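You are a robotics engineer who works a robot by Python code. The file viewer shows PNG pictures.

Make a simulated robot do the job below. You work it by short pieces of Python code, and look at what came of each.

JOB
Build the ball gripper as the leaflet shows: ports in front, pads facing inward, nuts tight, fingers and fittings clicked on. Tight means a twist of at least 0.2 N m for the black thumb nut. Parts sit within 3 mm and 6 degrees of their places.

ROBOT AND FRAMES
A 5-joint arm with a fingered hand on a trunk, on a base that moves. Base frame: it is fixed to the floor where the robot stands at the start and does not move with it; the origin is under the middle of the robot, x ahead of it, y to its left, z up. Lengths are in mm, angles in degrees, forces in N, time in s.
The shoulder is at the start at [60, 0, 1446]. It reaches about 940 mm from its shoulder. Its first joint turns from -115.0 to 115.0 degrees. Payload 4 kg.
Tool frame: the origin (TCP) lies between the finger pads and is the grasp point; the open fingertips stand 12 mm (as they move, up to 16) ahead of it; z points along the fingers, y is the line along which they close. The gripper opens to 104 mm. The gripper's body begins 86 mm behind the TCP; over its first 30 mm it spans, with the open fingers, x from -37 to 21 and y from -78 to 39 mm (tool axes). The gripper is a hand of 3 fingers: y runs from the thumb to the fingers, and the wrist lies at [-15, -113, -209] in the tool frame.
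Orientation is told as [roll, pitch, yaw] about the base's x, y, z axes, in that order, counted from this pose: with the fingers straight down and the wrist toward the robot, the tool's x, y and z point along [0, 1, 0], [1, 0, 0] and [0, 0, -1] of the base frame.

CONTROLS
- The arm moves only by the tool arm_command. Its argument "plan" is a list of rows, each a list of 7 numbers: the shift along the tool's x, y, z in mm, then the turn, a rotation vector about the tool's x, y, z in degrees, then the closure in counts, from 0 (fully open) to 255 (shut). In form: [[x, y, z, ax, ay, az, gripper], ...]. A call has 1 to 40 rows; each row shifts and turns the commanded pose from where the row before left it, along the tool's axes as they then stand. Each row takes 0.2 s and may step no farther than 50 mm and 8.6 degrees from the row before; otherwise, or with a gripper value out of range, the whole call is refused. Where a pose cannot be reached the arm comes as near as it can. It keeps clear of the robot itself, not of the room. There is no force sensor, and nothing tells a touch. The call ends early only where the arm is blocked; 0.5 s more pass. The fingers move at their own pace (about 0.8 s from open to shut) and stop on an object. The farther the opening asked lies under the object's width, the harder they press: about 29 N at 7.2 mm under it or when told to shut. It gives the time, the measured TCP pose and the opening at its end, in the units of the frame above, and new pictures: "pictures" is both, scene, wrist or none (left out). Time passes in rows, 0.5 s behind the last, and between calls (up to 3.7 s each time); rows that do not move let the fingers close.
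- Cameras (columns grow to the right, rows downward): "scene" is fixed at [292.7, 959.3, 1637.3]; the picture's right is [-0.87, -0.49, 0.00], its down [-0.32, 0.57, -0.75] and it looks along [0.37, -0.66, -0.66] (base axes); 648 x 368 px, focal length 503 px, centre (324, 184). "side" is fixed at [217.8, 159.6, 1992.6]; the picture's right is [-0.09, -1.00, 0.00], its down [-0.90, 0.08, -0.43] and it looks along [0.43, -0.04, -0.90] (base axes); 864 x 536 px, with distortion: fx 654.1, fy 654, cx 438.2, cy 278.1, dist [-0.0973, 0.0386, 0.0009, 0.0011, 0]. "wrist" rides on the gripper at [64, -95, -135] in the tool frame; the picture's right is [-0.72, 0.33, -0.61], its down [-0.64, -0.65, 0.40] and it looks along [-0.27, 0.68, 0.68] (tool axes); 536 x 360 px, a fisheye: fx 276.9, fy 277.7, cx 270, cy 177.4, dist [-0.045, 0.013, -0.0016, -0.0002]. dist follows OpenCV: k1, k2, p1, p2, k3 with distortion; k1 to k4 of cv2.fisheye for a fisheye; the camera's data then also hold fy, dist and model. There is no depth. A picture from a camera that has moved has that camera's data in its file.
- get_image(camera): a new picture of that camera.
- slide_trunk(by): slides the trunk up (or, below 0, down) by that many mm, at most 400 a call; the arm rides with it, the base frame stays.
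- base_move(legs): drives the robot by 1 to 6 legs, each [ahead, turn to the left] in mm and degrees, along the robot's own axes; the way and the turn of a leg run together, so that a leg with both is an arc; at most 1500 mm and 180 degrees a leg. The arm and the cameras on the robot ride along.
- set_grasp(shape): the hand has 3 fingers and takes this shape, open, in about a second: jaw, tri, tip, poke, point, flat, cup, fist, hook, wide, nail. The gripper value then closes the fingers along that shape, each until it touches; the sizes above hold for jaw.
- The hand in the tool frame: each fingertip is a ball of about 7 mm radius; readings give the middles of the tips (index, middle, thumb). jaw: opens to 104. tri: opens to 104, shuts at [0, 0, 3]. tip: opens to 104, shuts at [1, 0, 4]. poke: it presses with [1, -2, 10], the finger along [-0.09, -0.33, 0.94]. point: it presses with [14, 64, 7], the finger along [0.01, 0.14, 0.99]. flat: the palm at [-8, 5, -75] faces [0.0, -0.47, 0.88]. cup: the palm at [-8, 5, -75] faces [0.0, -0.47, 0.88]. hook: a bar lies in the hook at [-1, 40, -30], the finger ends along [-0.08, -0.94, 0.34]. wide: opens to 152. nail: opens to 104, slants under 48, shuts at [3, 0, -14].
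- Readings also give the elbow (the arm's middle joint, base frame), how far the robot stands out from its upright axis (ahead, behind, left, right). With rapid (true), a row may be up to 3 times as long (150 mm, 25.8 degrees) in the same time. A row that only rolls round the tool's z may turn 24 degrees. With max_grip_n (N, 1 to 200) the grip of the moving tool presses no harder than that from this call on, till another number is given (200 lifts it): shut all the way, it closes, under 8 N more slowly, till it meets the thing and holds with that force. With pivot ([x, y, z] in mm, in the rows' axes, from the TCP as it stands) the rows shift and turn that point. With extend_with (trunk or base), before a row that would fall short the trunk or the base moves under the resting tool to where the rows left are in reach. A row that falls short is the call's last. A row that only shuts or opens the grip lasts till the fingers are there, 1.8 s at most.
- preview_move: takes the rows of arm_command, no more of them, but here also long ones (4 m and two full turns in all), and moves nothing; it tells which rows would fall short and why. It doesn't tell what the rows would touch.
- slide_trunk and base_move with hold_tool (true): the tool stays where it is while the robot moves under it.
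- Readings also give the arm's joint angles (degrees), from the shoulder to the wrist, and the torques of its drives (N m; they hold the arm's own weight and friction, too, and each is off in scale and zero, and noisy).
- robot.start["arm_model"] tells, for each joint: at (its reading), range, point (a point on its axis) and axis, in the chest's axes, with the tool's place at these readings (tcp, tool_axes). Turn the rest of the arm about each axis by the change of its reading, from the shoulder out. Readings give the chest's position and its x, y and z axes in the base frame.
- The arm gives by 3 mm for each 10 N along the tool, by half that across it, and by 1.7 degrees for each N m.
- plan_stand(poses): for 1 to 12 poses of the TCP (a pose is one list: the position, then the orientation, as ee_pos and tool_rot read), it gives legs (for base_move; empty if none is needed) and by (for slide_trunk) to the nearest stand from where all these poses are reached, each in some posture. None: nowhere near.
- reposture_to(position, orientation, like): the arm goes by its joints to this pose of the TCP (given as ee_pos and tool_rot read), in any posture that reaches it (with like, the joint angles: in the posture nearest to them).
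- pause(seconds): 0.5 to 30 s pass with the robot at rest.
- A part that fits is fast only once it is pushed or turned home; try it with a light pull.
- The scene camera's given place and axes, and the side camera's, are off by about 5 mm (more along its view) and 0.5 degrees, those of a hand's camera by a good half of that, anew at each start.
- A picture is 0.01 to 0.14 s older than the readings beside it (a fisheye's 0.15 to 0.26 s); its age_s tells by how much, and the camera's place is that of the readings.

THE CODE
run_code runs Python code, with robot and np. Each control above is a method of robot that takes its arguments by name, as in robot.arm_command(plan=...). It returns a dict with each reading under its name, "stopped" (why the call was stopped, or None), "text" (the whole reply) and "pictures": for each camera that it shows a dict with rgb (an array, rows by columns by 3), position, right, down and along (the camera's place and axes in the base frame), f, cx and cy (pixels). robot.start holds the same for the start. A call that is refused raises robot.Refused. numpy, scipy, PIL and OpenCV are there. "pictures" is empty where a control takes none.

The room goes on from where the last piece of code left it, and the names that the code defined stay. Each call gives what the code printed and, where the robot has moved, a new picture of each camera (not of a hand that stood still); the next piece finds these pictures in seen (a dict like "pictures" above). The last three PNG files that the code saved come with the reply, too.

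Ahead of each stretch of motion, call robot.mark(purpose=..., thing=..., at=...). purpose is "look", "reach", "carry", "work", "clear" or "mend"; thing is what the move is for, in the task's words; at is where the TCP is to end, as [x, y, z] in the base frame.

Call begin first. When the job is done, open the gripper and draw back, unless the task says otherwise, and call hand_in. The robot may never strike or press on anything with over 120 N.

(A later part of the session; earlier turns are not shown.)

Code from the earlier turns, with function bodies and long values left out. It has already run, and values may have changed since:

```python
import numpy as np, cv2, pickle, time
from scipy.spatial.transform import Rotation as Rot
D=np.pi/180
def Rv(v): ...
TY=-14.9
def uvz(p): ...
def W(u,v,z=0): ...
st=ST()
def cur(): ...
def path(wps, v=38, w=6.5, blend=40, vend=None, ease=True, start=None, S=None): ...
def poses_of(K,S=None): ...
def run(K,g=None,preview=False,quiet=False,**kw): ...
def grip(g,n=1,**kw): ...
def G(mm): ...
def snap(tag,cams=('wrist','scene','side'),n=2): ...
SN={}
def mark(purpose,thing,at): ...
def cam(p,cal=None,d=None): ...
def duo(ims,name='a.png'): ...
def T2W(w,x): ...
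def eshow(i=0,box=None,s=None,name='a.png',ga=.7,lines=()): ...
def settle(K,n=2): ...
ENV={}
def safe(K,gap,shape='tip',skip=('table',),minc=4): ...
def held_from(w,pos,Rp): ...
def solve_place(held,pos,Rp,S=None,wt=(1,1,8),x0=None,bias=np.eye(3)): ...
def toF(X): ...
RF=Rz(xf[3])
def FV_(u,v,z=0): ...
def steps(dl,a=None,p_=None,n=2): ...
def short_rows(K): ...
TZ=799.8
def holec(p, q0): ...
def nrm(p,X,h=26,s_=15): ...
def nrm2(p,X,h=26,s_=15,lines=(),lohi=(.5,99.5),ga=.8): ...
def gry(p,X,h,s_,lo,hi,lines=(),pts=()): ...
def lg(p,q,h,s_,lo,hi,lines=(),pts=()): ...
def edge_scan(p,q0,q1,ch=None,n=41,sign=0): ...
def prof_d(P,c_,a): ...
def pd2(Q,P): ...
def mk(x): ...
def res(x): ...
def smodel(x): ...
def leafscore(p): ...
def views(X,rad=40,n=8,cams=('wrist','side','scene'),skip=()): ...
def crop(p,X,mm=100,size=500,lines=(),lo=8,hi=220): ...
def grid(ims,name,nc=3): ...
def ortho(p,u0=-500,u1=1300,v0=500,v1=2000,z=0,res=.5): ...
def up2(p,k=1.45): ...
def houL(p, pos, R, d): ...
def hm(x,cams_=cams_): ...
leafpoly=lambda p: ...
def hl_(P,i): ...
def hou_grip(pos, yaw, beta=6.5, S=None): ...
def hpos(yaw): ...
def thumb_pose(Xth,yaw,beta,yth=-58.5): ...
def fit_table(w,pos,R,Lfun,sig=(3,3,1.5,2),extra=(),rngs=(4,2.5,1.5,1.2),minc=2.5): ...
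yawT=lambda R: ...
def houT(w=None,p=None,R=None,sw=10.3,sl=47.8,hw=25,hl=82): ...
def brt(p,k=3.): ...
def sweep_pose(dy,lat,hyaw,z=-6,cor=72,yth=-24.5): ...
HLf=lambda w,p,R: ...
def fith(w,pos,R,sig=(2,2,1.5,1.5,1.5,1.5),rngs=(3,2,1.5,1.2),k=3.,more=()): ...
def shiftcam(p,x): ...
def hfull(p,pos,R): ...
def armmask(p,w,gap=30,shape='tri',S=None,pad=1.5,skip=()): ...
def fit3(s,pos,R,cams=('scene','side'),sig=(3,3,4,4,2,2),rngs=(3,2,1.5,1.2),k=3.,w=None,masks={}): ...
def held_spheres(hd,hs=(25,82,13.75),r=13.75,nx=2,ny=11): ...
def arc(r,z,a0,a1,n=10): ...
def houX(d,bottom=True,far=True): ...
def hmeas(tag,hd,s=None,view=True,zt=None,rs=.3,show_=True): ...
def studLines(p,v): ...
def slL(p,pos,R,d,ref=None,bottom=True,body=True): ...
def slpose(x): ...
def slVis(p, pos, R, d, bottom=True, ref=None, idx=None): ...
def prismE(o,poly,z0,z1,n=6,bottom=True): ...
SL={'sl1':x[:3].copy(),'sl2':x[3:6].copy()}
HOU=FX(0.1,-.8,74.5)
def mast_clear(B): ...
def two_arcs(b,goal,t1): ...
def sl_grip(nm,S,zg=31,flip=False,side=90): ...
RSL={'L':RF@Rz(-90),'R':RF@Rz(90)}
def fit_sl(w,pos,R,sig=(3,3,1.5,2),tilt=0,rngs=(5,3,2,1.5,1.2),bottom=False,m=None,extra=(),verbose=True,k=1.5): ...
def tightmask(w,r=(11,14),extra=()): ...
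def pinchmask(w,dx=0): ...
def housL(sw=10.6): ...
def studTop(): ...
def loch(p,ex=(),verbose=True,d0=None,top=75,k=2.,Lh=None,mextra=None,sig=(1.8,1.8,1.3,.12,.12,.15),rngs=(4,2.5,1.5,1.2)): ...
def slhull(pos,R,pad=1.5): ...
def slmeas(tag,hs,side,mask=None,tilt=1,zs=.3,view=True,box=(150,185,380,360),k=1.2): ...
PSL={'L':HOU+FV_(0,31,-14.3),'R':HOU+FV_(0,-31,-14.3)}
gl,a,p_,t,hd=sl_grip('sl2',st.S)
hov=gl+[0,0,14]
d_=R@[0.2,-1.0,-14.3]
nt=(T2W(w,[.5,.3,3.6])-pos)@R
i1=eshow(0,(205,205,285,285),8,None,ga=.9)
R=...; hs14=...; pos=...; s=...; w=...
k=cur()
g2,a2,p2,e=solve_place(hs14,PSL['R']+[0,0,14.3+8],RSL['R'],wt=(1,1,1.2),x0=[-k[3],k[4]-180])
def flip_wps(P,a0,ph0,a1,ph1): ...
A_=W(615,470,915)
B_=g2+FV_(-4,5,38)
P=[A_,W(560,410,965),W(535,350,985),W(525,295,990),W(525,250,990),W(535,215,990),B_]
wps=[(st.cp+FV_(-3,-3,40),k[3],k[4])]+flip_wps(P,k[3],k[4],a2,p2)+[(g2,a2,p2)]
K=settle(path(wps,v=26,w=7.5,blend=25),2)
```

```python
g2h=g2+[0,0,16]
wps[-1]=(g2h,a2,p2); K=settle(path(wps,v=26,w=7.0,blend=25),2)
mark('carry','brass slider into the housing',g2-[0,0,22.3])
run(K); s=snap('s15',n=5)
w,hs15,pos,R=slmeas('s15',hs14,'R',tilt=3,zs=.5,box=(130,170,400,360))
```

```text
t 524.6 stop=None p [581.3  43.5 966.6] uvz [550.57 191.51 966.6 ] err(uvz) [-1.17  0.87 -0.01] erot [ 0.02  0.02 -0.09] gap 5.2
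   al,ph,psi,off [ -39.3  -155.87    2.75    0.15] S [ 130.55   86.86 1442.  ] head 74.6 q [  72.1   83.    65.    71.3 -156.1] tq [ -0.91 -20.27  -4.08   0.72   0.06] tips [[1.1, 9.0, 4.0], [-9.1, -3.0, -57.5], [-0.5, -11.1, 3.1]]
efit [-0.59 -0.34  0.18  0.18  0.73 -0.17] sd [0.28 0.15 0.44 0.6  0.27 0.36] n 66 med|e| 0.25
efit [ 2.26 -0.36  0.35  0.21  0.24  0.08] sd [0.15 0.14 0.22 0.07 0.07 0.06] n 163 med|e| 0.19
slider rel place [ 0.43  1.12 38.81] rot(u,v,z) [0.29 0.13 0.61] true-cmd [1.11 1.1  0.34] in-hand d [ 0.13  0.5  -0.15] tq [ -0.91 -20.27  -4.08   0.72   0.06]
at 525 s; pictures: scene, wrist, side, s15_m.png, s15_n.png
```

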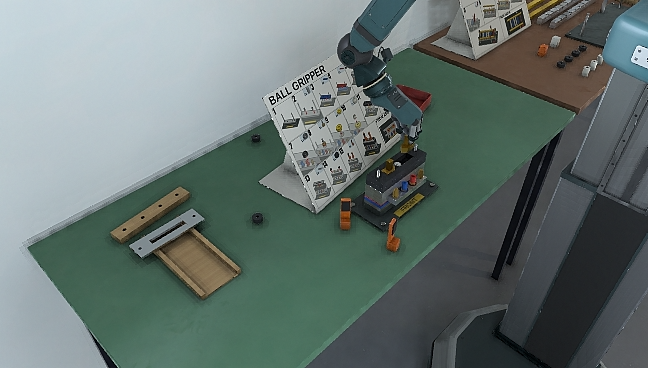

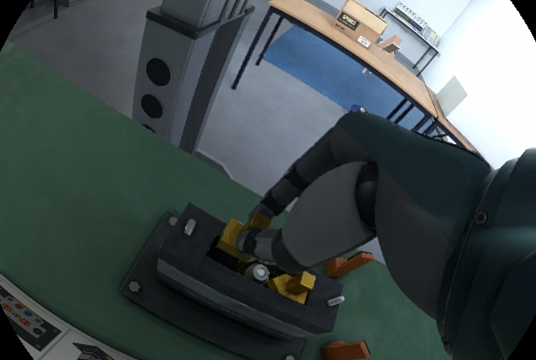

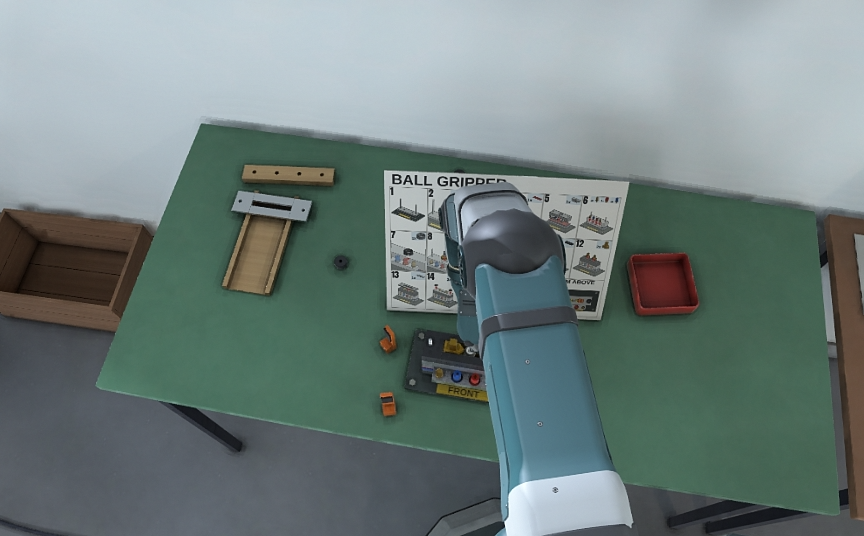

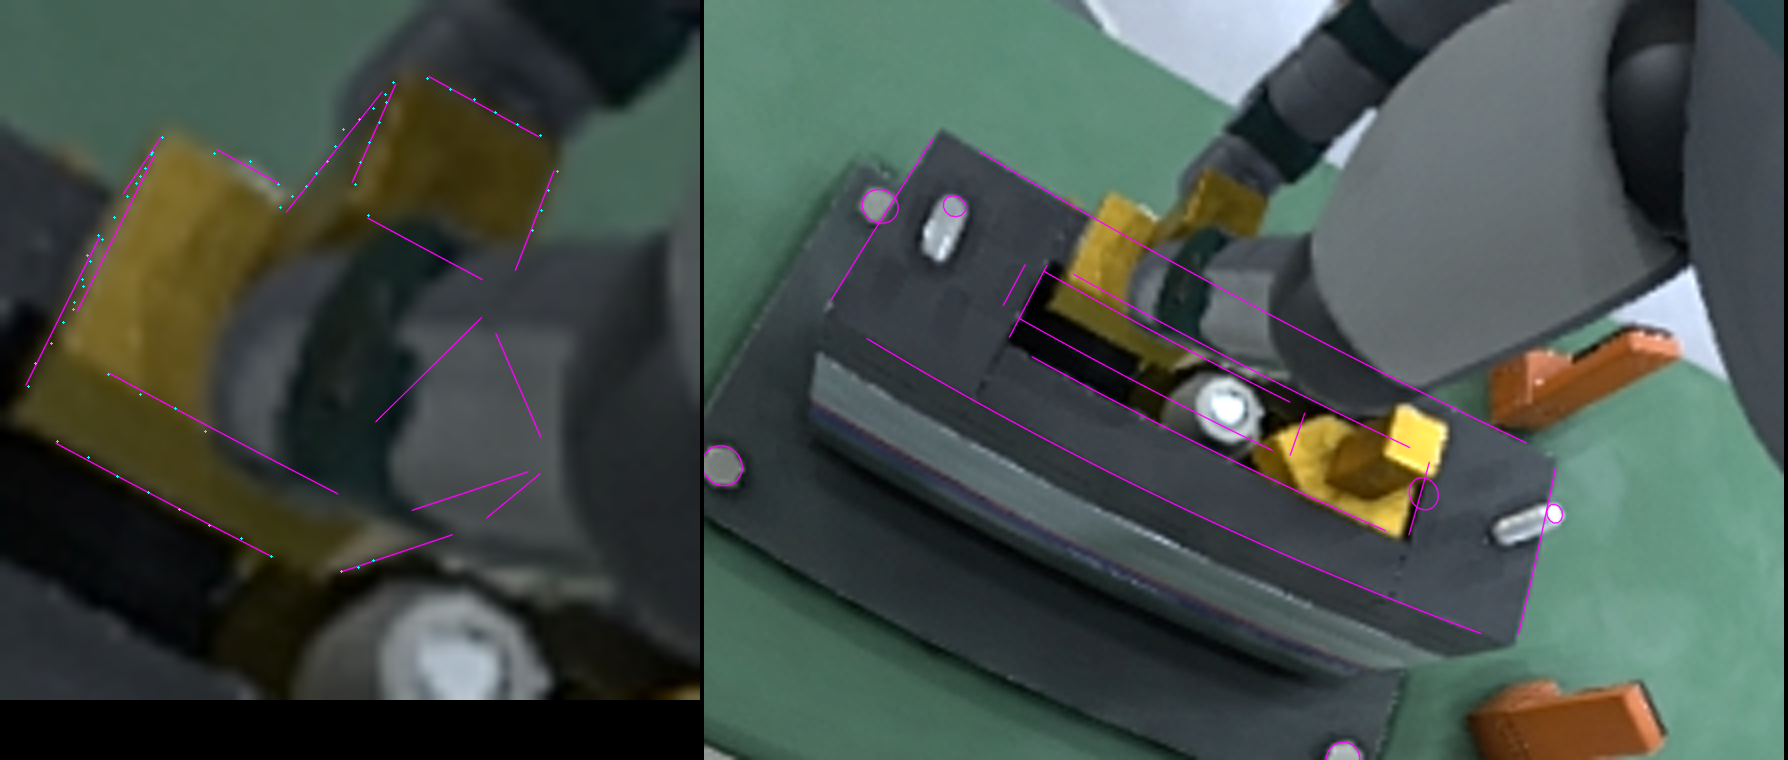

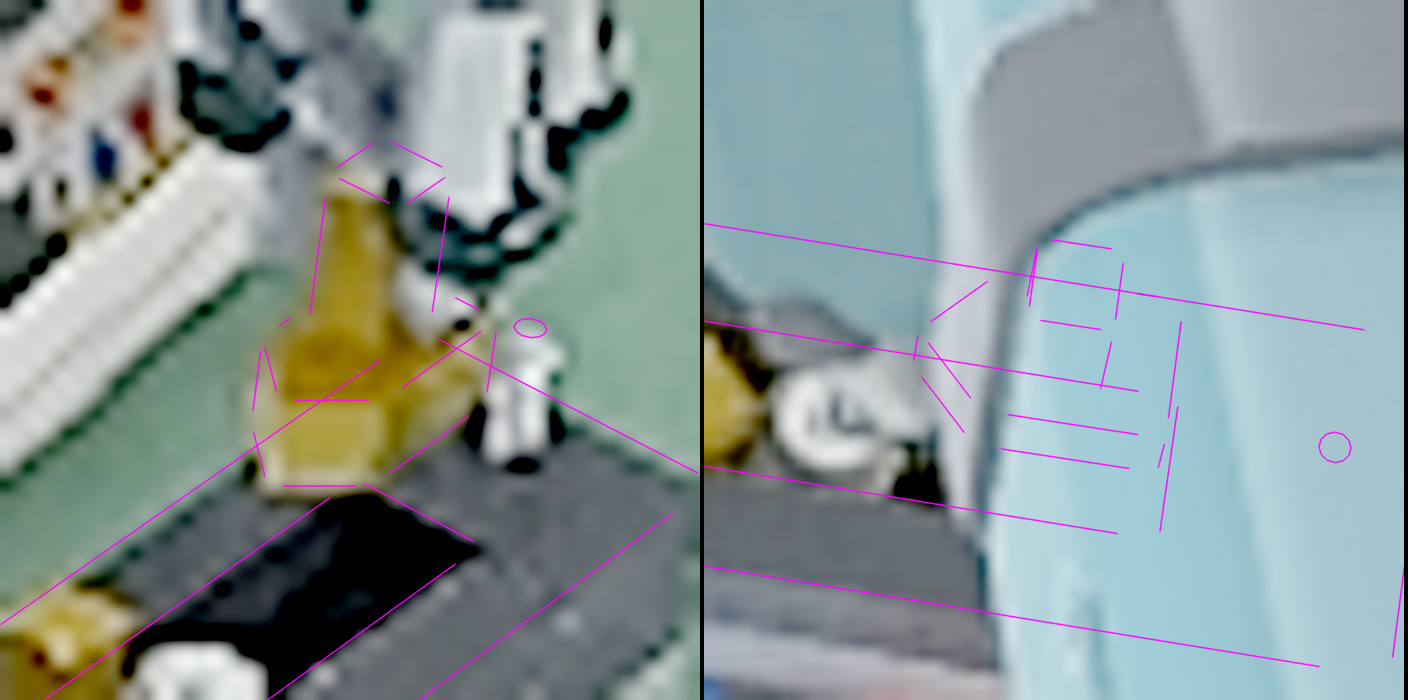

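```python
run(steps([(-.2,-.7,-6),(-.3,-1.1,-14),(-.3,-1.1,-20),(-.3,-1.1,-22)],n=2)); s=snap('s16',('wrist','scene'),n=5)
w,hs16,pos,R=slmeas('s16',hs15,'R',tilt=.7,zs=.3,box=(130,170,400,360))
```

```text
t 525.9 stop=None p [580.1  41.  944. ] uvz [550.05 188.78 944.  ] err(uvz) [-1.39 -0.75 -0.61] erot [ 0.13  0.02 -0.07] gap 5.2
   al,ph,psi,off [ -39.26 -156.09    2.44    0.08] S [ 130.52   86.96 1442.  ] head 74.6 q [  72.4   86.5   61.6   71.1 -156.2] tq [ -0.05 -20.1   -4.09   0.73   0.04] tips [[1.1, 9.0, 4.0], [-9.1, -3.0, -57.5], [-0.5, -11.1, 3.1]]
efit [-0.   -0.04  0.06  0.72 -0.15  0.14] sd [0.19 0.11 0.28 0.63 0.26 0.32] n 64 med|e| 0.25
efit [ 2.35  0.21  1.38  0.23  0.21 -0.02] sd [0.13 0.13 0.19 0.07 0.07 0.06] n 129 med|e| 0.22
slider rel place [-0.19 -1.08 17.3 ] rot(u,v,z) [0.24 0.2  1.13] true-cmd [0.82 0.06 0.77] in-hand d [ 0.15  0.04 -0.02] tq [ -0.05 -20.1   -4.09   0.73   0.04]
at 526 s; pictures: scene, wrist, side, s16_m.png, s16_n.png
```

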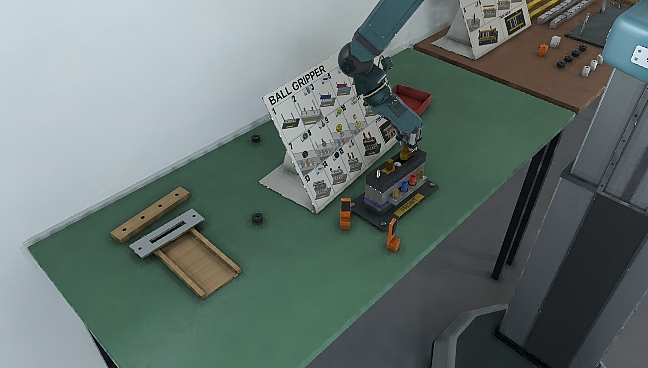

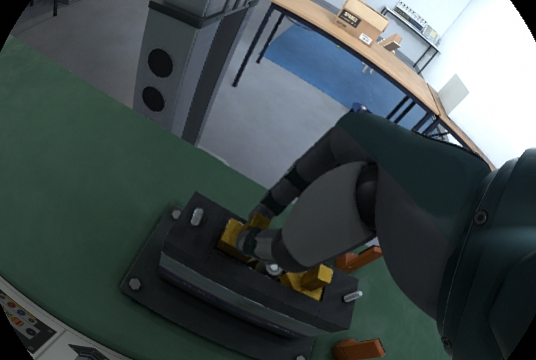

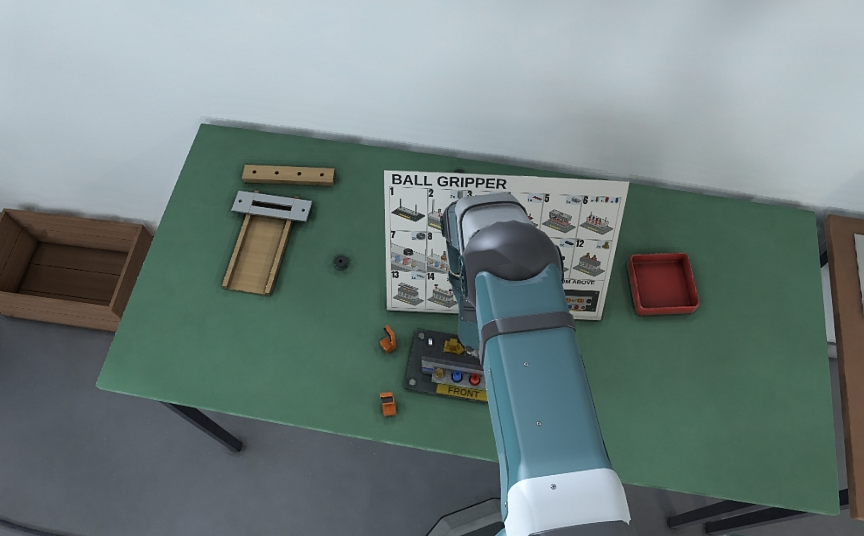

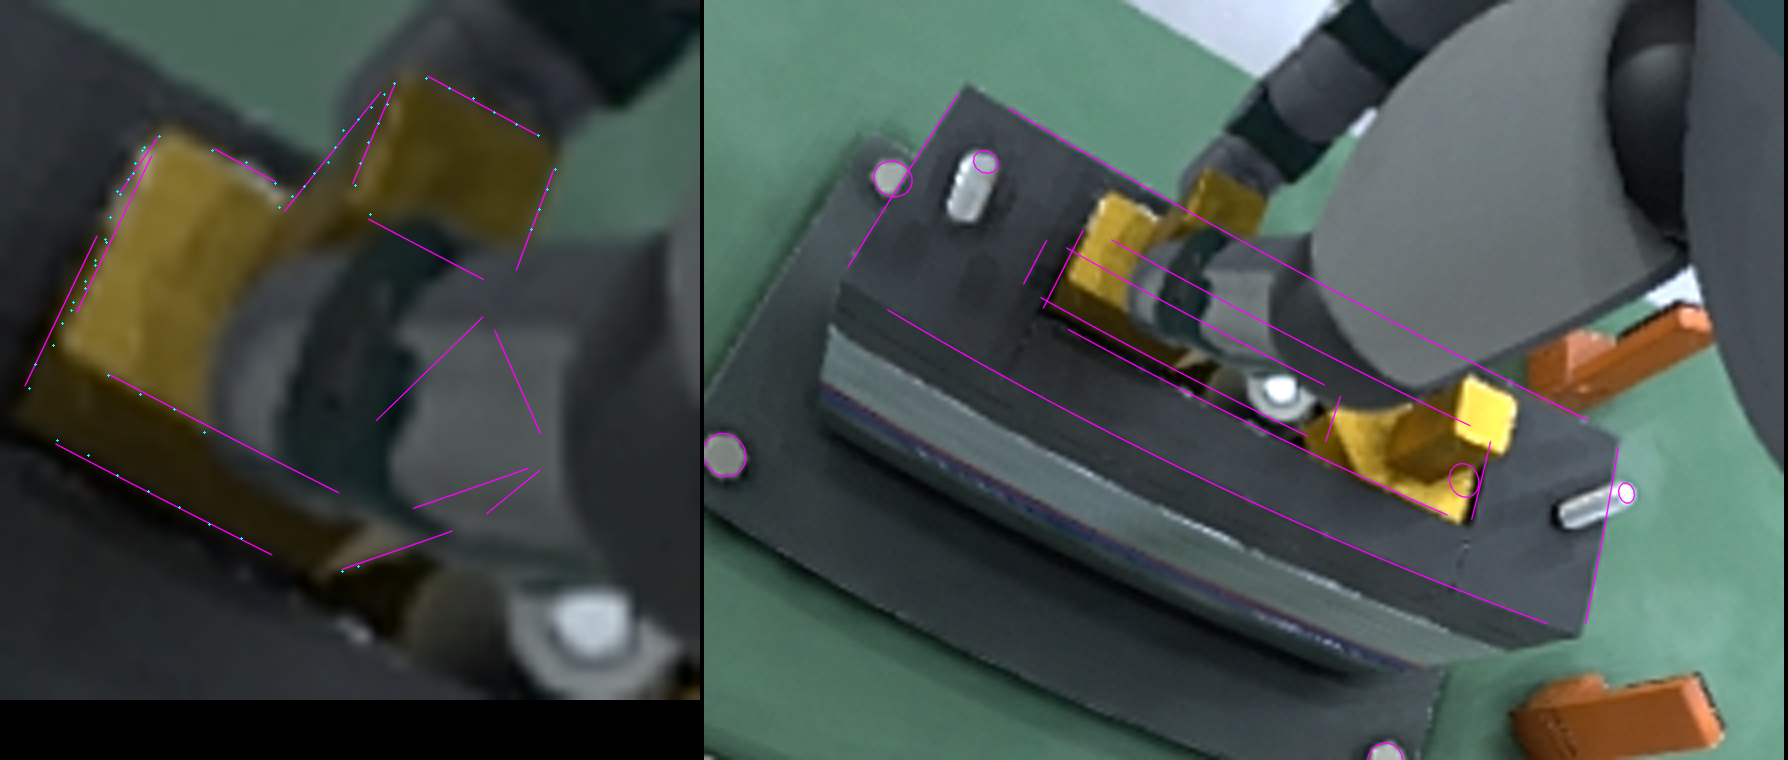

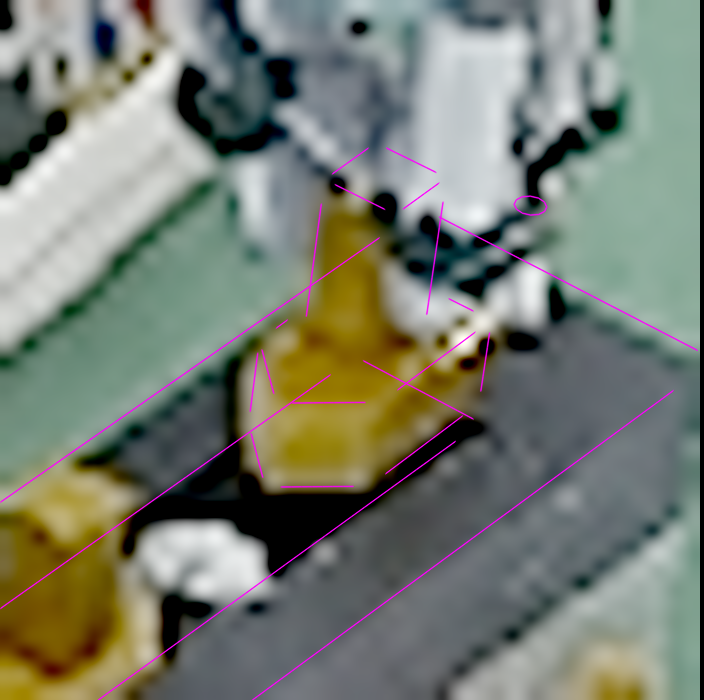

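```python
run(steps([(.2,1.2,-.8),(.2,1.3,-2.4),(.2,1.1,-4.5),(.2,1.0,-7.5)],n=2)); s=snap('s17',('wrist',),n=4)
w,hs17,pos,R=slmeas('s17',hs15,'R',tilt=.7,zs=.3,box=(130,170,400,360))
rel=toF(pos)-toF(PSL['R'])
if rel[2]<11.5 and st.tq[5]>.45 and np.linalg.norm(hs17[0]-hs15[0])<1.2:
    dz=-(rel[2]-0.2); dv=float(np.clip(-rel[1]*.6,-.6,.6)); run(steps([(0,dv,dz*.35),(0,dv,dz*.75),(0,dv,dz)],n=2)); s=snap('s18',('wrist','scene'),n=4)
    w,hs18,pos,R=slmeas('s18',hs15,'R',tilt=.7,zs=.3,box=(130,170,400,360))
```

```text
t 527.2 stop=None p [580.2  43.7 939.1] uvz [549.45 191.42 939.1 ] err(uvz) [-2.19  0.88  1.99] erot [ 0.03 -0.08 -0.09] gap 6.0
   al,ph,psi,off [ -39.2  -155.83    2.77    0.13] S [ 130.11   86.95 1442.1 ] head 74.6 q [  72.1   87.5   60.6   71.1 -156.1] tq [ -0.35 -18.58  -4.2    0.    -0.04] tips [[0.9, 10.1, 4.0], [-9.1, -3.0, -57.5], [0.8, -11.7, 1.7]]
efit [-0.56  0.16  0.2   0.73  0.69 -1.99] sd [0.23 0.12 0.29 0.66 0.28 0.45] n 60 med|e| 0.44
efit [ 1.38 -0.8   0.79  0.21  0.15 -0.06] sd [0.13 0.12 0.19 0.07 0.07 0.06] n 122 med|e| 0.20
slider rel place [-0.96  1.05 11.99] rot(u,v,z) [ 1.49 -1.82  1.19] true-cmd [-0.65  0.46  2.78] in-hand d [-0.59 -0.35 -0.39] tq [ -0.35 -18.58  -4.2    0.    -0.04]
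at 527 s; pictures: scene, wrist, side, s17_m.png
```

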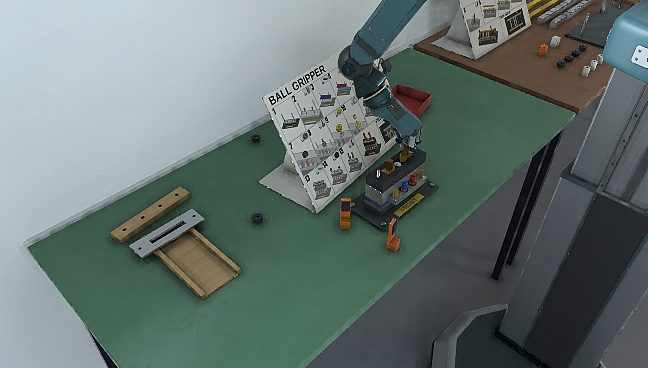

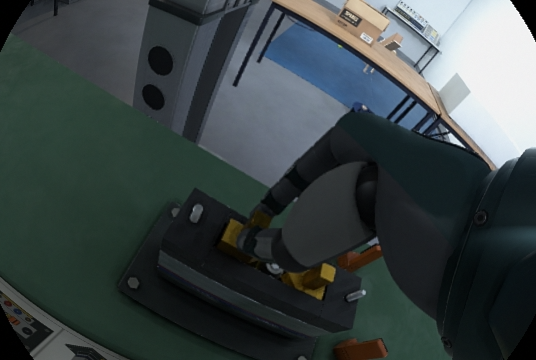

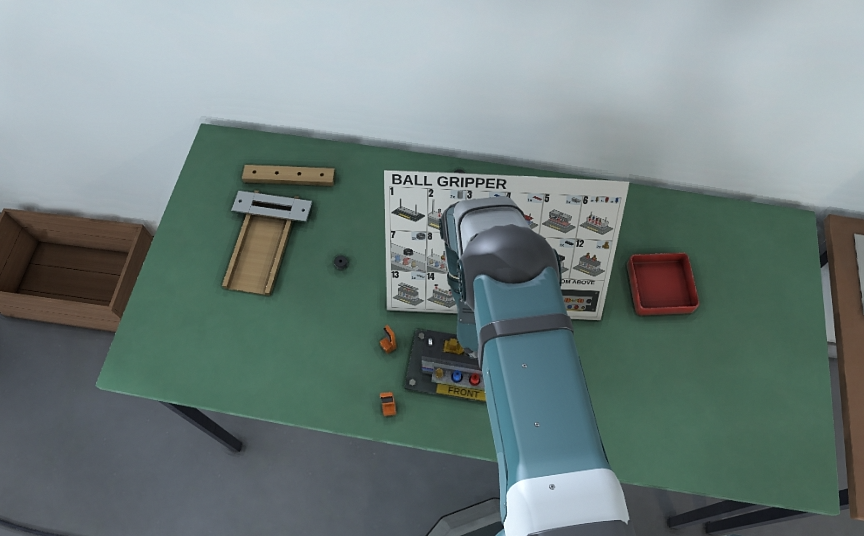

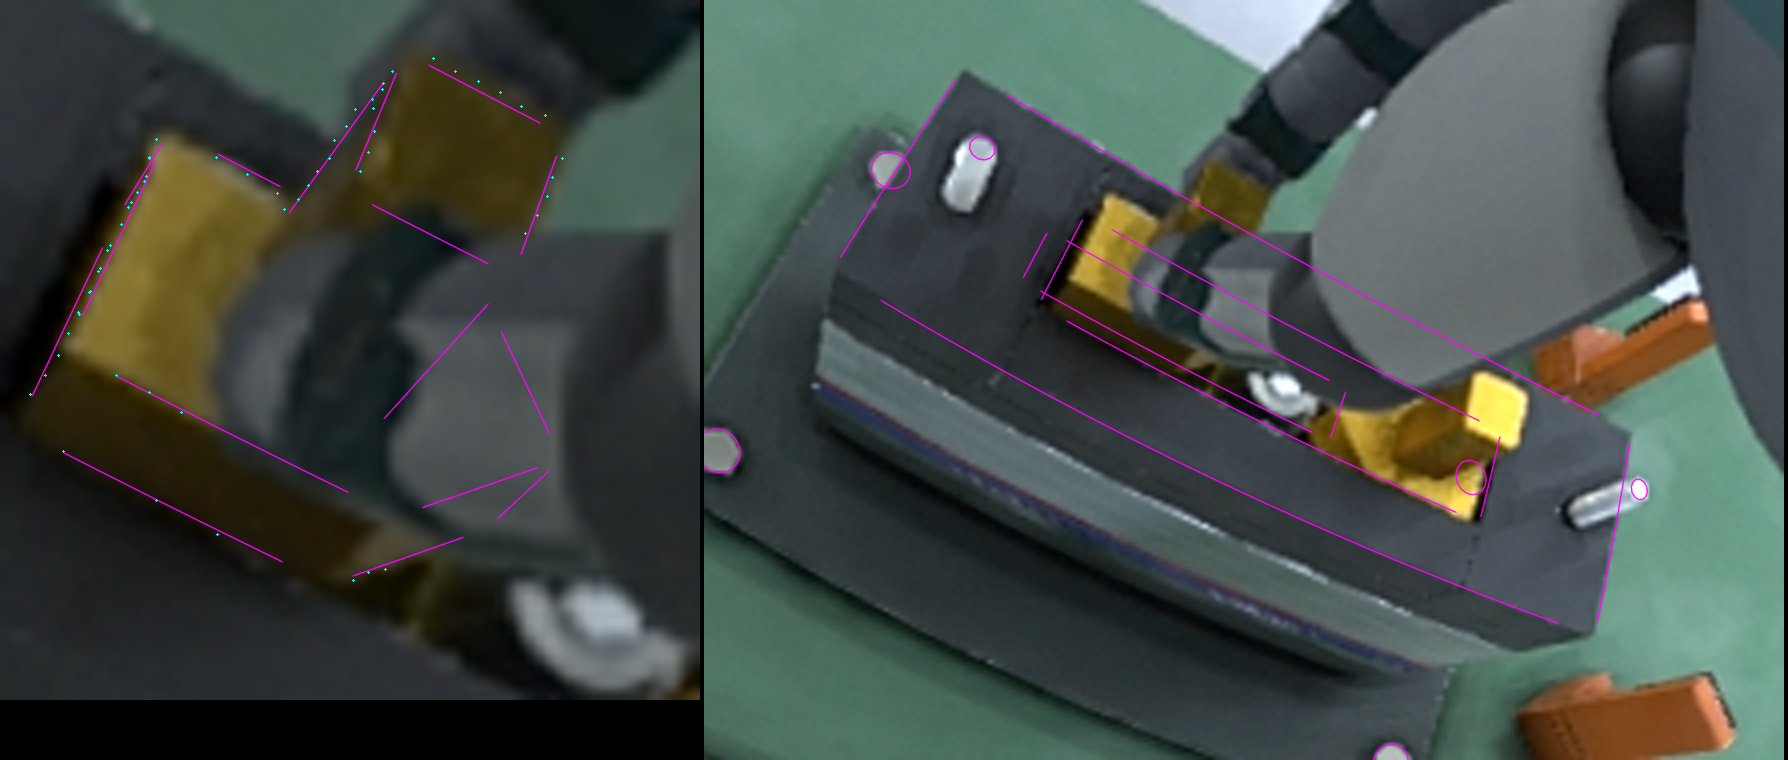

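```python
s17b=snap('s17b',('wrist','scene','side'),n=14); w16=cam(SN['s16']['wrist']); w17=cam(s17b['wrist'],None,SN['s17']['wrist']['d'])
duo([lg(w16,(240,250),30,13,6,90),lg(w17,(240,250),30,13,6,90)],'s17_z.png')
duo([lg(w16,(240,250),30,13,6,90,housL()[:4]),lg(w17,(240,250),30,13,6,90,housL()[:4])],'s17_y.png')
sc=cam(s17b['scene']); duo([crop(cam(SN['s16']['scene']),PSL['R']+[0,0,20],35,700,(),12,230),crop(sc,PSL['R']+[0,0,20],35,700,(),12,230)],'s17_x.png')
```

```text
at 527 s; pictures: s17_z.png, s17_y.png, s17_x.png
```

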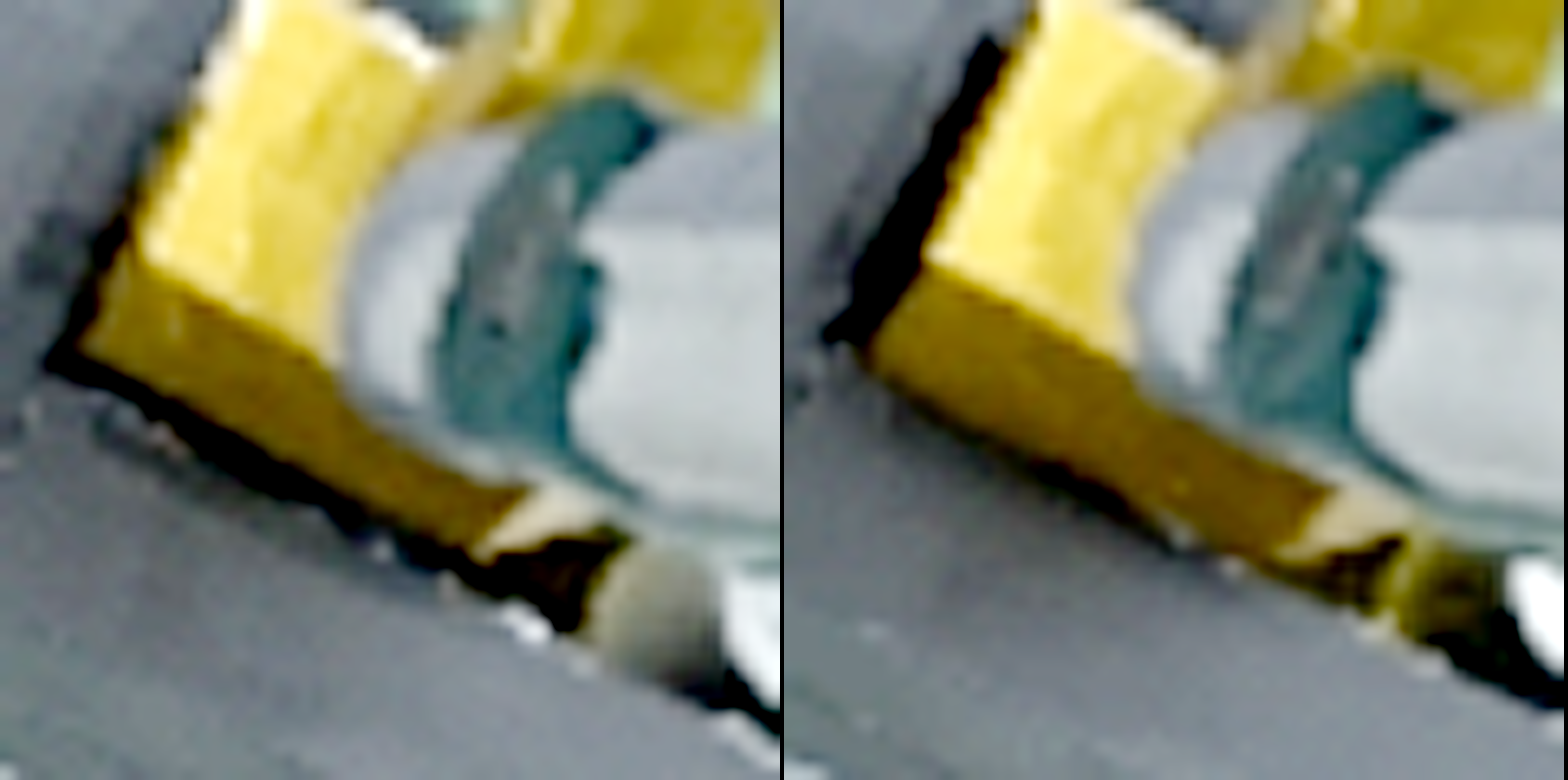

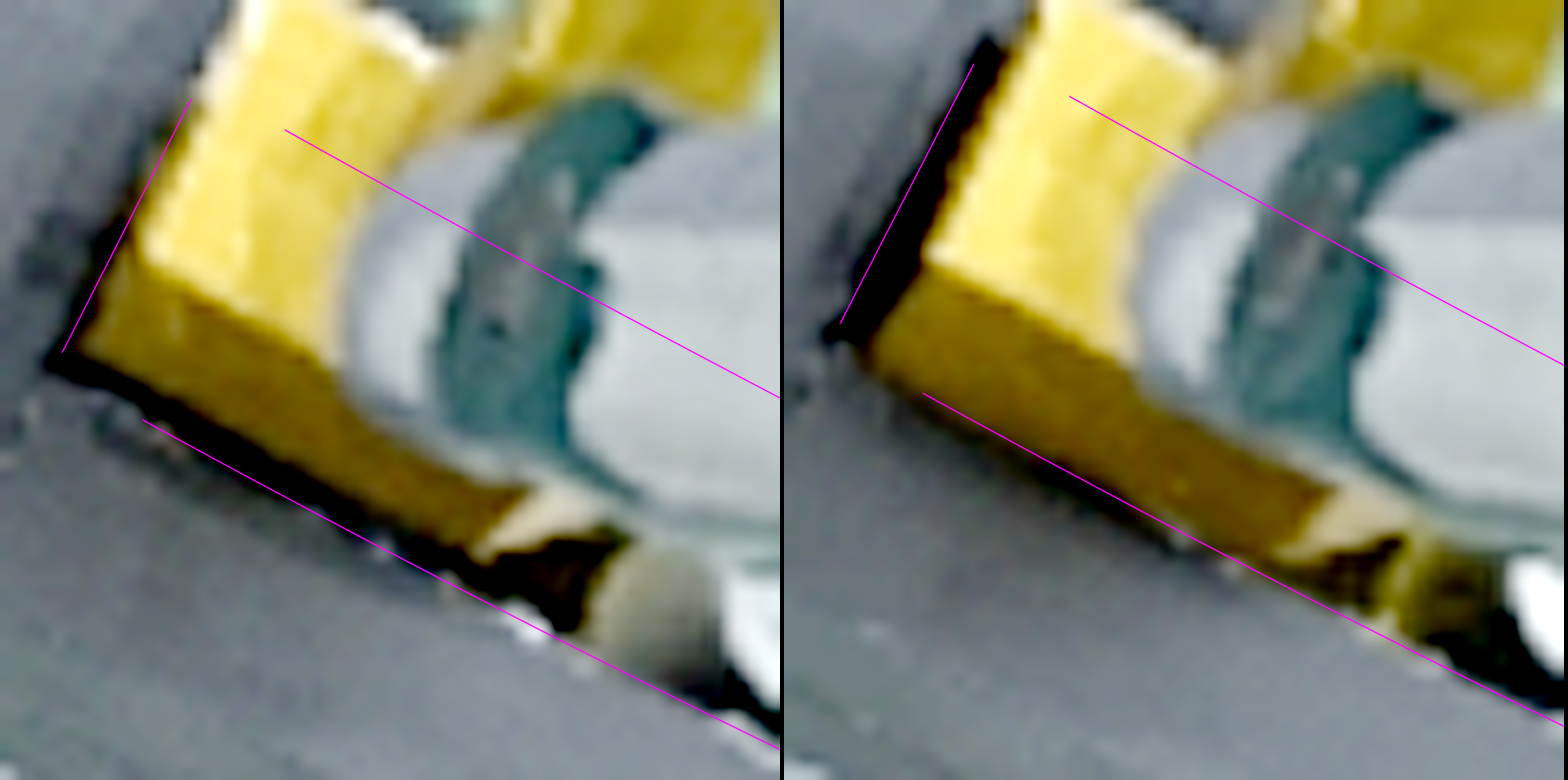

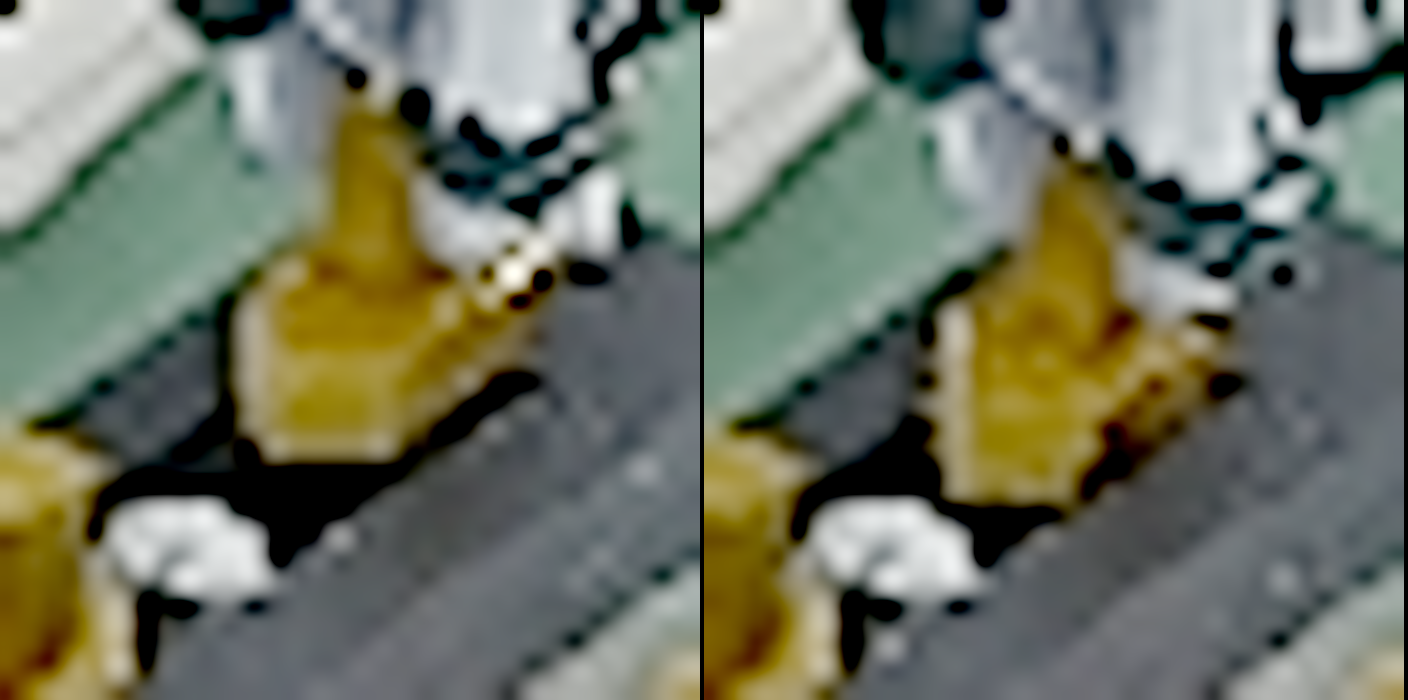

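```python
def rel_move(hs,dpos,drot=(0,0,0),wt=(1,1,3)):
    # command that shifts the held part's origin by dpos (fixture axes) and turns it by drot
    pos=st.cp+st.cR@hs[0]; R_=st.cR@hs[1]
    gl,a,p_,e=solve_place(hs,pos+FV_(*dpos),RF@Rv(np.array(drot,float)*D)@RF.T@R_,wt=wt,x0=cur()[3:]); return np.r_[gl,a,p_]
mark('mend','brass slider into the slot',st.cp+[0,0,-12])
K=np.array([rel_move(hs16,d,(0,0,y)) for d,y in (((0,0,3),0),((-.5,-.2,5),-.7),((-1.2,-.4,5),-1.5),((-1.3,-.4,4),-1.5),((-1.3,-.4,2),-1.5),((-1.2,-.4,0),-1.5),((-1.2,-.4,-1),-1.5),((-1.2,-.4,-1),-1.5))])
print(K[-1,3:],cur()[3:]); run(K); s=snap('s18',('wrist',),n=5)
w,hs18,pos,R=slmeas('s18',hs16,'R',tilt=.7,zs=.3,box=(130,170,400,360))
```

```text
[ -39.26 -153.97] [ -39.29 -156.  ]
t 529.1 stop=None p [579.4  42.7 938. ] uvz [548.94 190.25 938.  ] err(uvz) [-1.3  -0.61  1.93] erot [ 0.02 -0.12 -0.13] gap 5.6
   al,ph,psi,off [ -39.14 -153.99    2.67   -0.04] S [ 130.06   88.28 1443.01] head 74.6 q [  72.    87.9   60.1   71.2 -154. ] tq [  0.11 -18.41  -4.65  -0.57  -0.12] tips [[0.5, 10.8, 4.9], [-9.1, -3.0, -57.5], [1.6, -10.2, 3.1]]
efit [ 0.68 -0.77 -0.02 -3.02  1.74 -0.59] sd [0.24 0.12 0.29 0.62 0.25 0.43] n 53 med|e| 0.20
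efit [ 1.66  0.63  1.05  0.26  0.13 -0.02] sd [0.12 0.12 0.18 0.07 0.07 0.06] n 129 med|e| 0.18
slider rel place [-0.84  0.26 10.97] rot(u,v,z) [ 0.76 -0.49 -3.22] true-cmd [0.14 0.43 2.98] in-hand d [-0.45 -0.89 -0.08] tq [  0.11 -18.41  -4.65  -0.57  -0.12]
at 529 s; pictures: scene, wrist, side, s18_m.png
```

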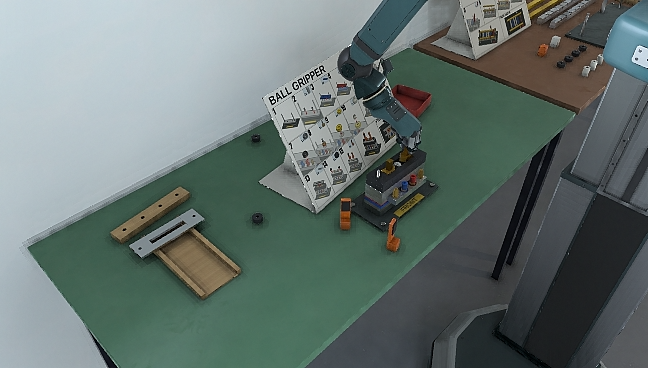

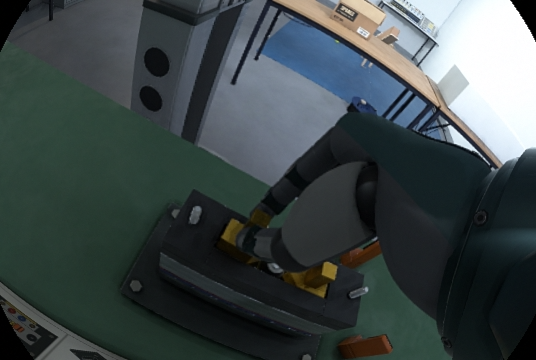

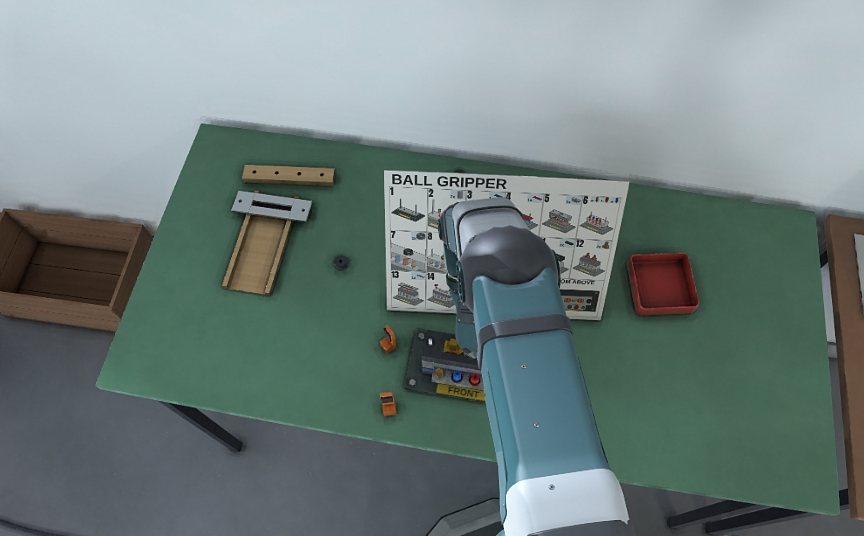

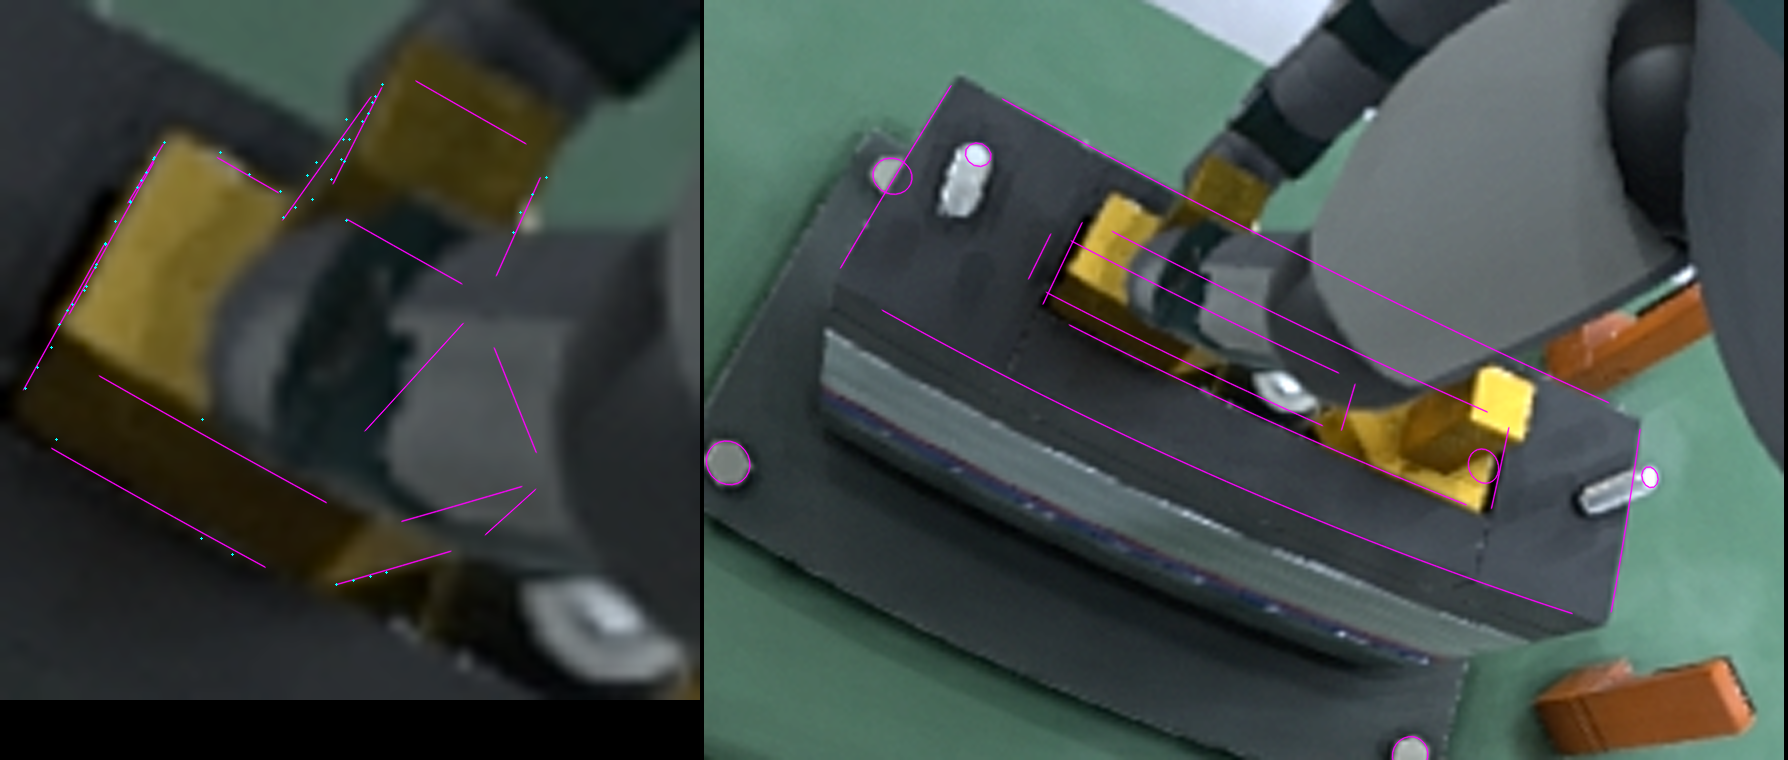

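```python
run(steps([(0,0,4),(0,0,8),(-.5,0,9.5)],n=2)); s=snap('s19',('wrist','scene'),n=8)
w=cam(s['wrist'])
pos,R=fit_sl(w,T2W(w,hs16[0]),w['tR']@hs16[1],sig=(2,2,1,3),tilt=6,m=pinchmask(w,np.array([0,-1])),rngs=(4,3,2,1.5,1.2),bottom=True,k=1.6); hs19=held_from(w,pos,R)
print('vs before',(hs19[0]-hs16[0]).round(2),(Rot.from_matrix(hs16[1].T@hs19[1]).as_rotvec()/D).round(1))
w,hs19,pos,R=slmeas('s19',hs19,'R',tilt=2,zs=.5,box=(130,170,400,360),mask=pinchmask(w,np.array([0,-1])),k=1.8)
```

```text
t 530.2 stop=None p [580.2  44.6 946.6] uvz [549.22 192.29 946.6 ] err(uvz) [-0.52  1.43  1.03] erot [-0.05 -0.24  0.05] gap 4.7
   al,ph,psi,off [ -39.04 -153.81    2.99    0.06] S [ 131.24   87.77 1442.09] head 74.6 q [  71.8   86.3   62.    70.7 -153.9] tq [ -0.21 -19.42  -4.52   0.89   0.05] tips [[1.1, 10.1, 4.9], [-9.1, -3.0, -57.5], [0.8, -10.3, 3.1]]
efit [-0.94 -0.22  0.25 -3.5   0.05 -3.1 ] sd [0.41 0.22 0.71 0.56 0.31 0.41] n 70 med|e| 0.20
vs before [ 0.11 -0.74 -0.27] [-2.9 -0.8 -3.6]
efit [ 0.02  0.01  0.01 -0.2  -0.02  0.  ] sd [0.26 0.14 0.43 0.54 0.27 0.34] n 70 med|e| 0.18
efit [ 0.71 -0.47 -0.67  0.24  0.15 -0.06] sd [0.13 0.12 0.19 0.07 0.07 0.06] n 141 med|e| 0.25
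slider rel place [-1.3   0.49 18.21] rot(u,v,z) [-0.28 -3.43 -3.86] true-cmd [0.29 1.16 0.36] in-hand d [ 0.01 -0.02 -0.01] tq [ -0.21 -19.42  -4.52   0.89   0.05]
at 530 s; pictures: scene, wrist, side, s19_m.png, s19_n.png
```

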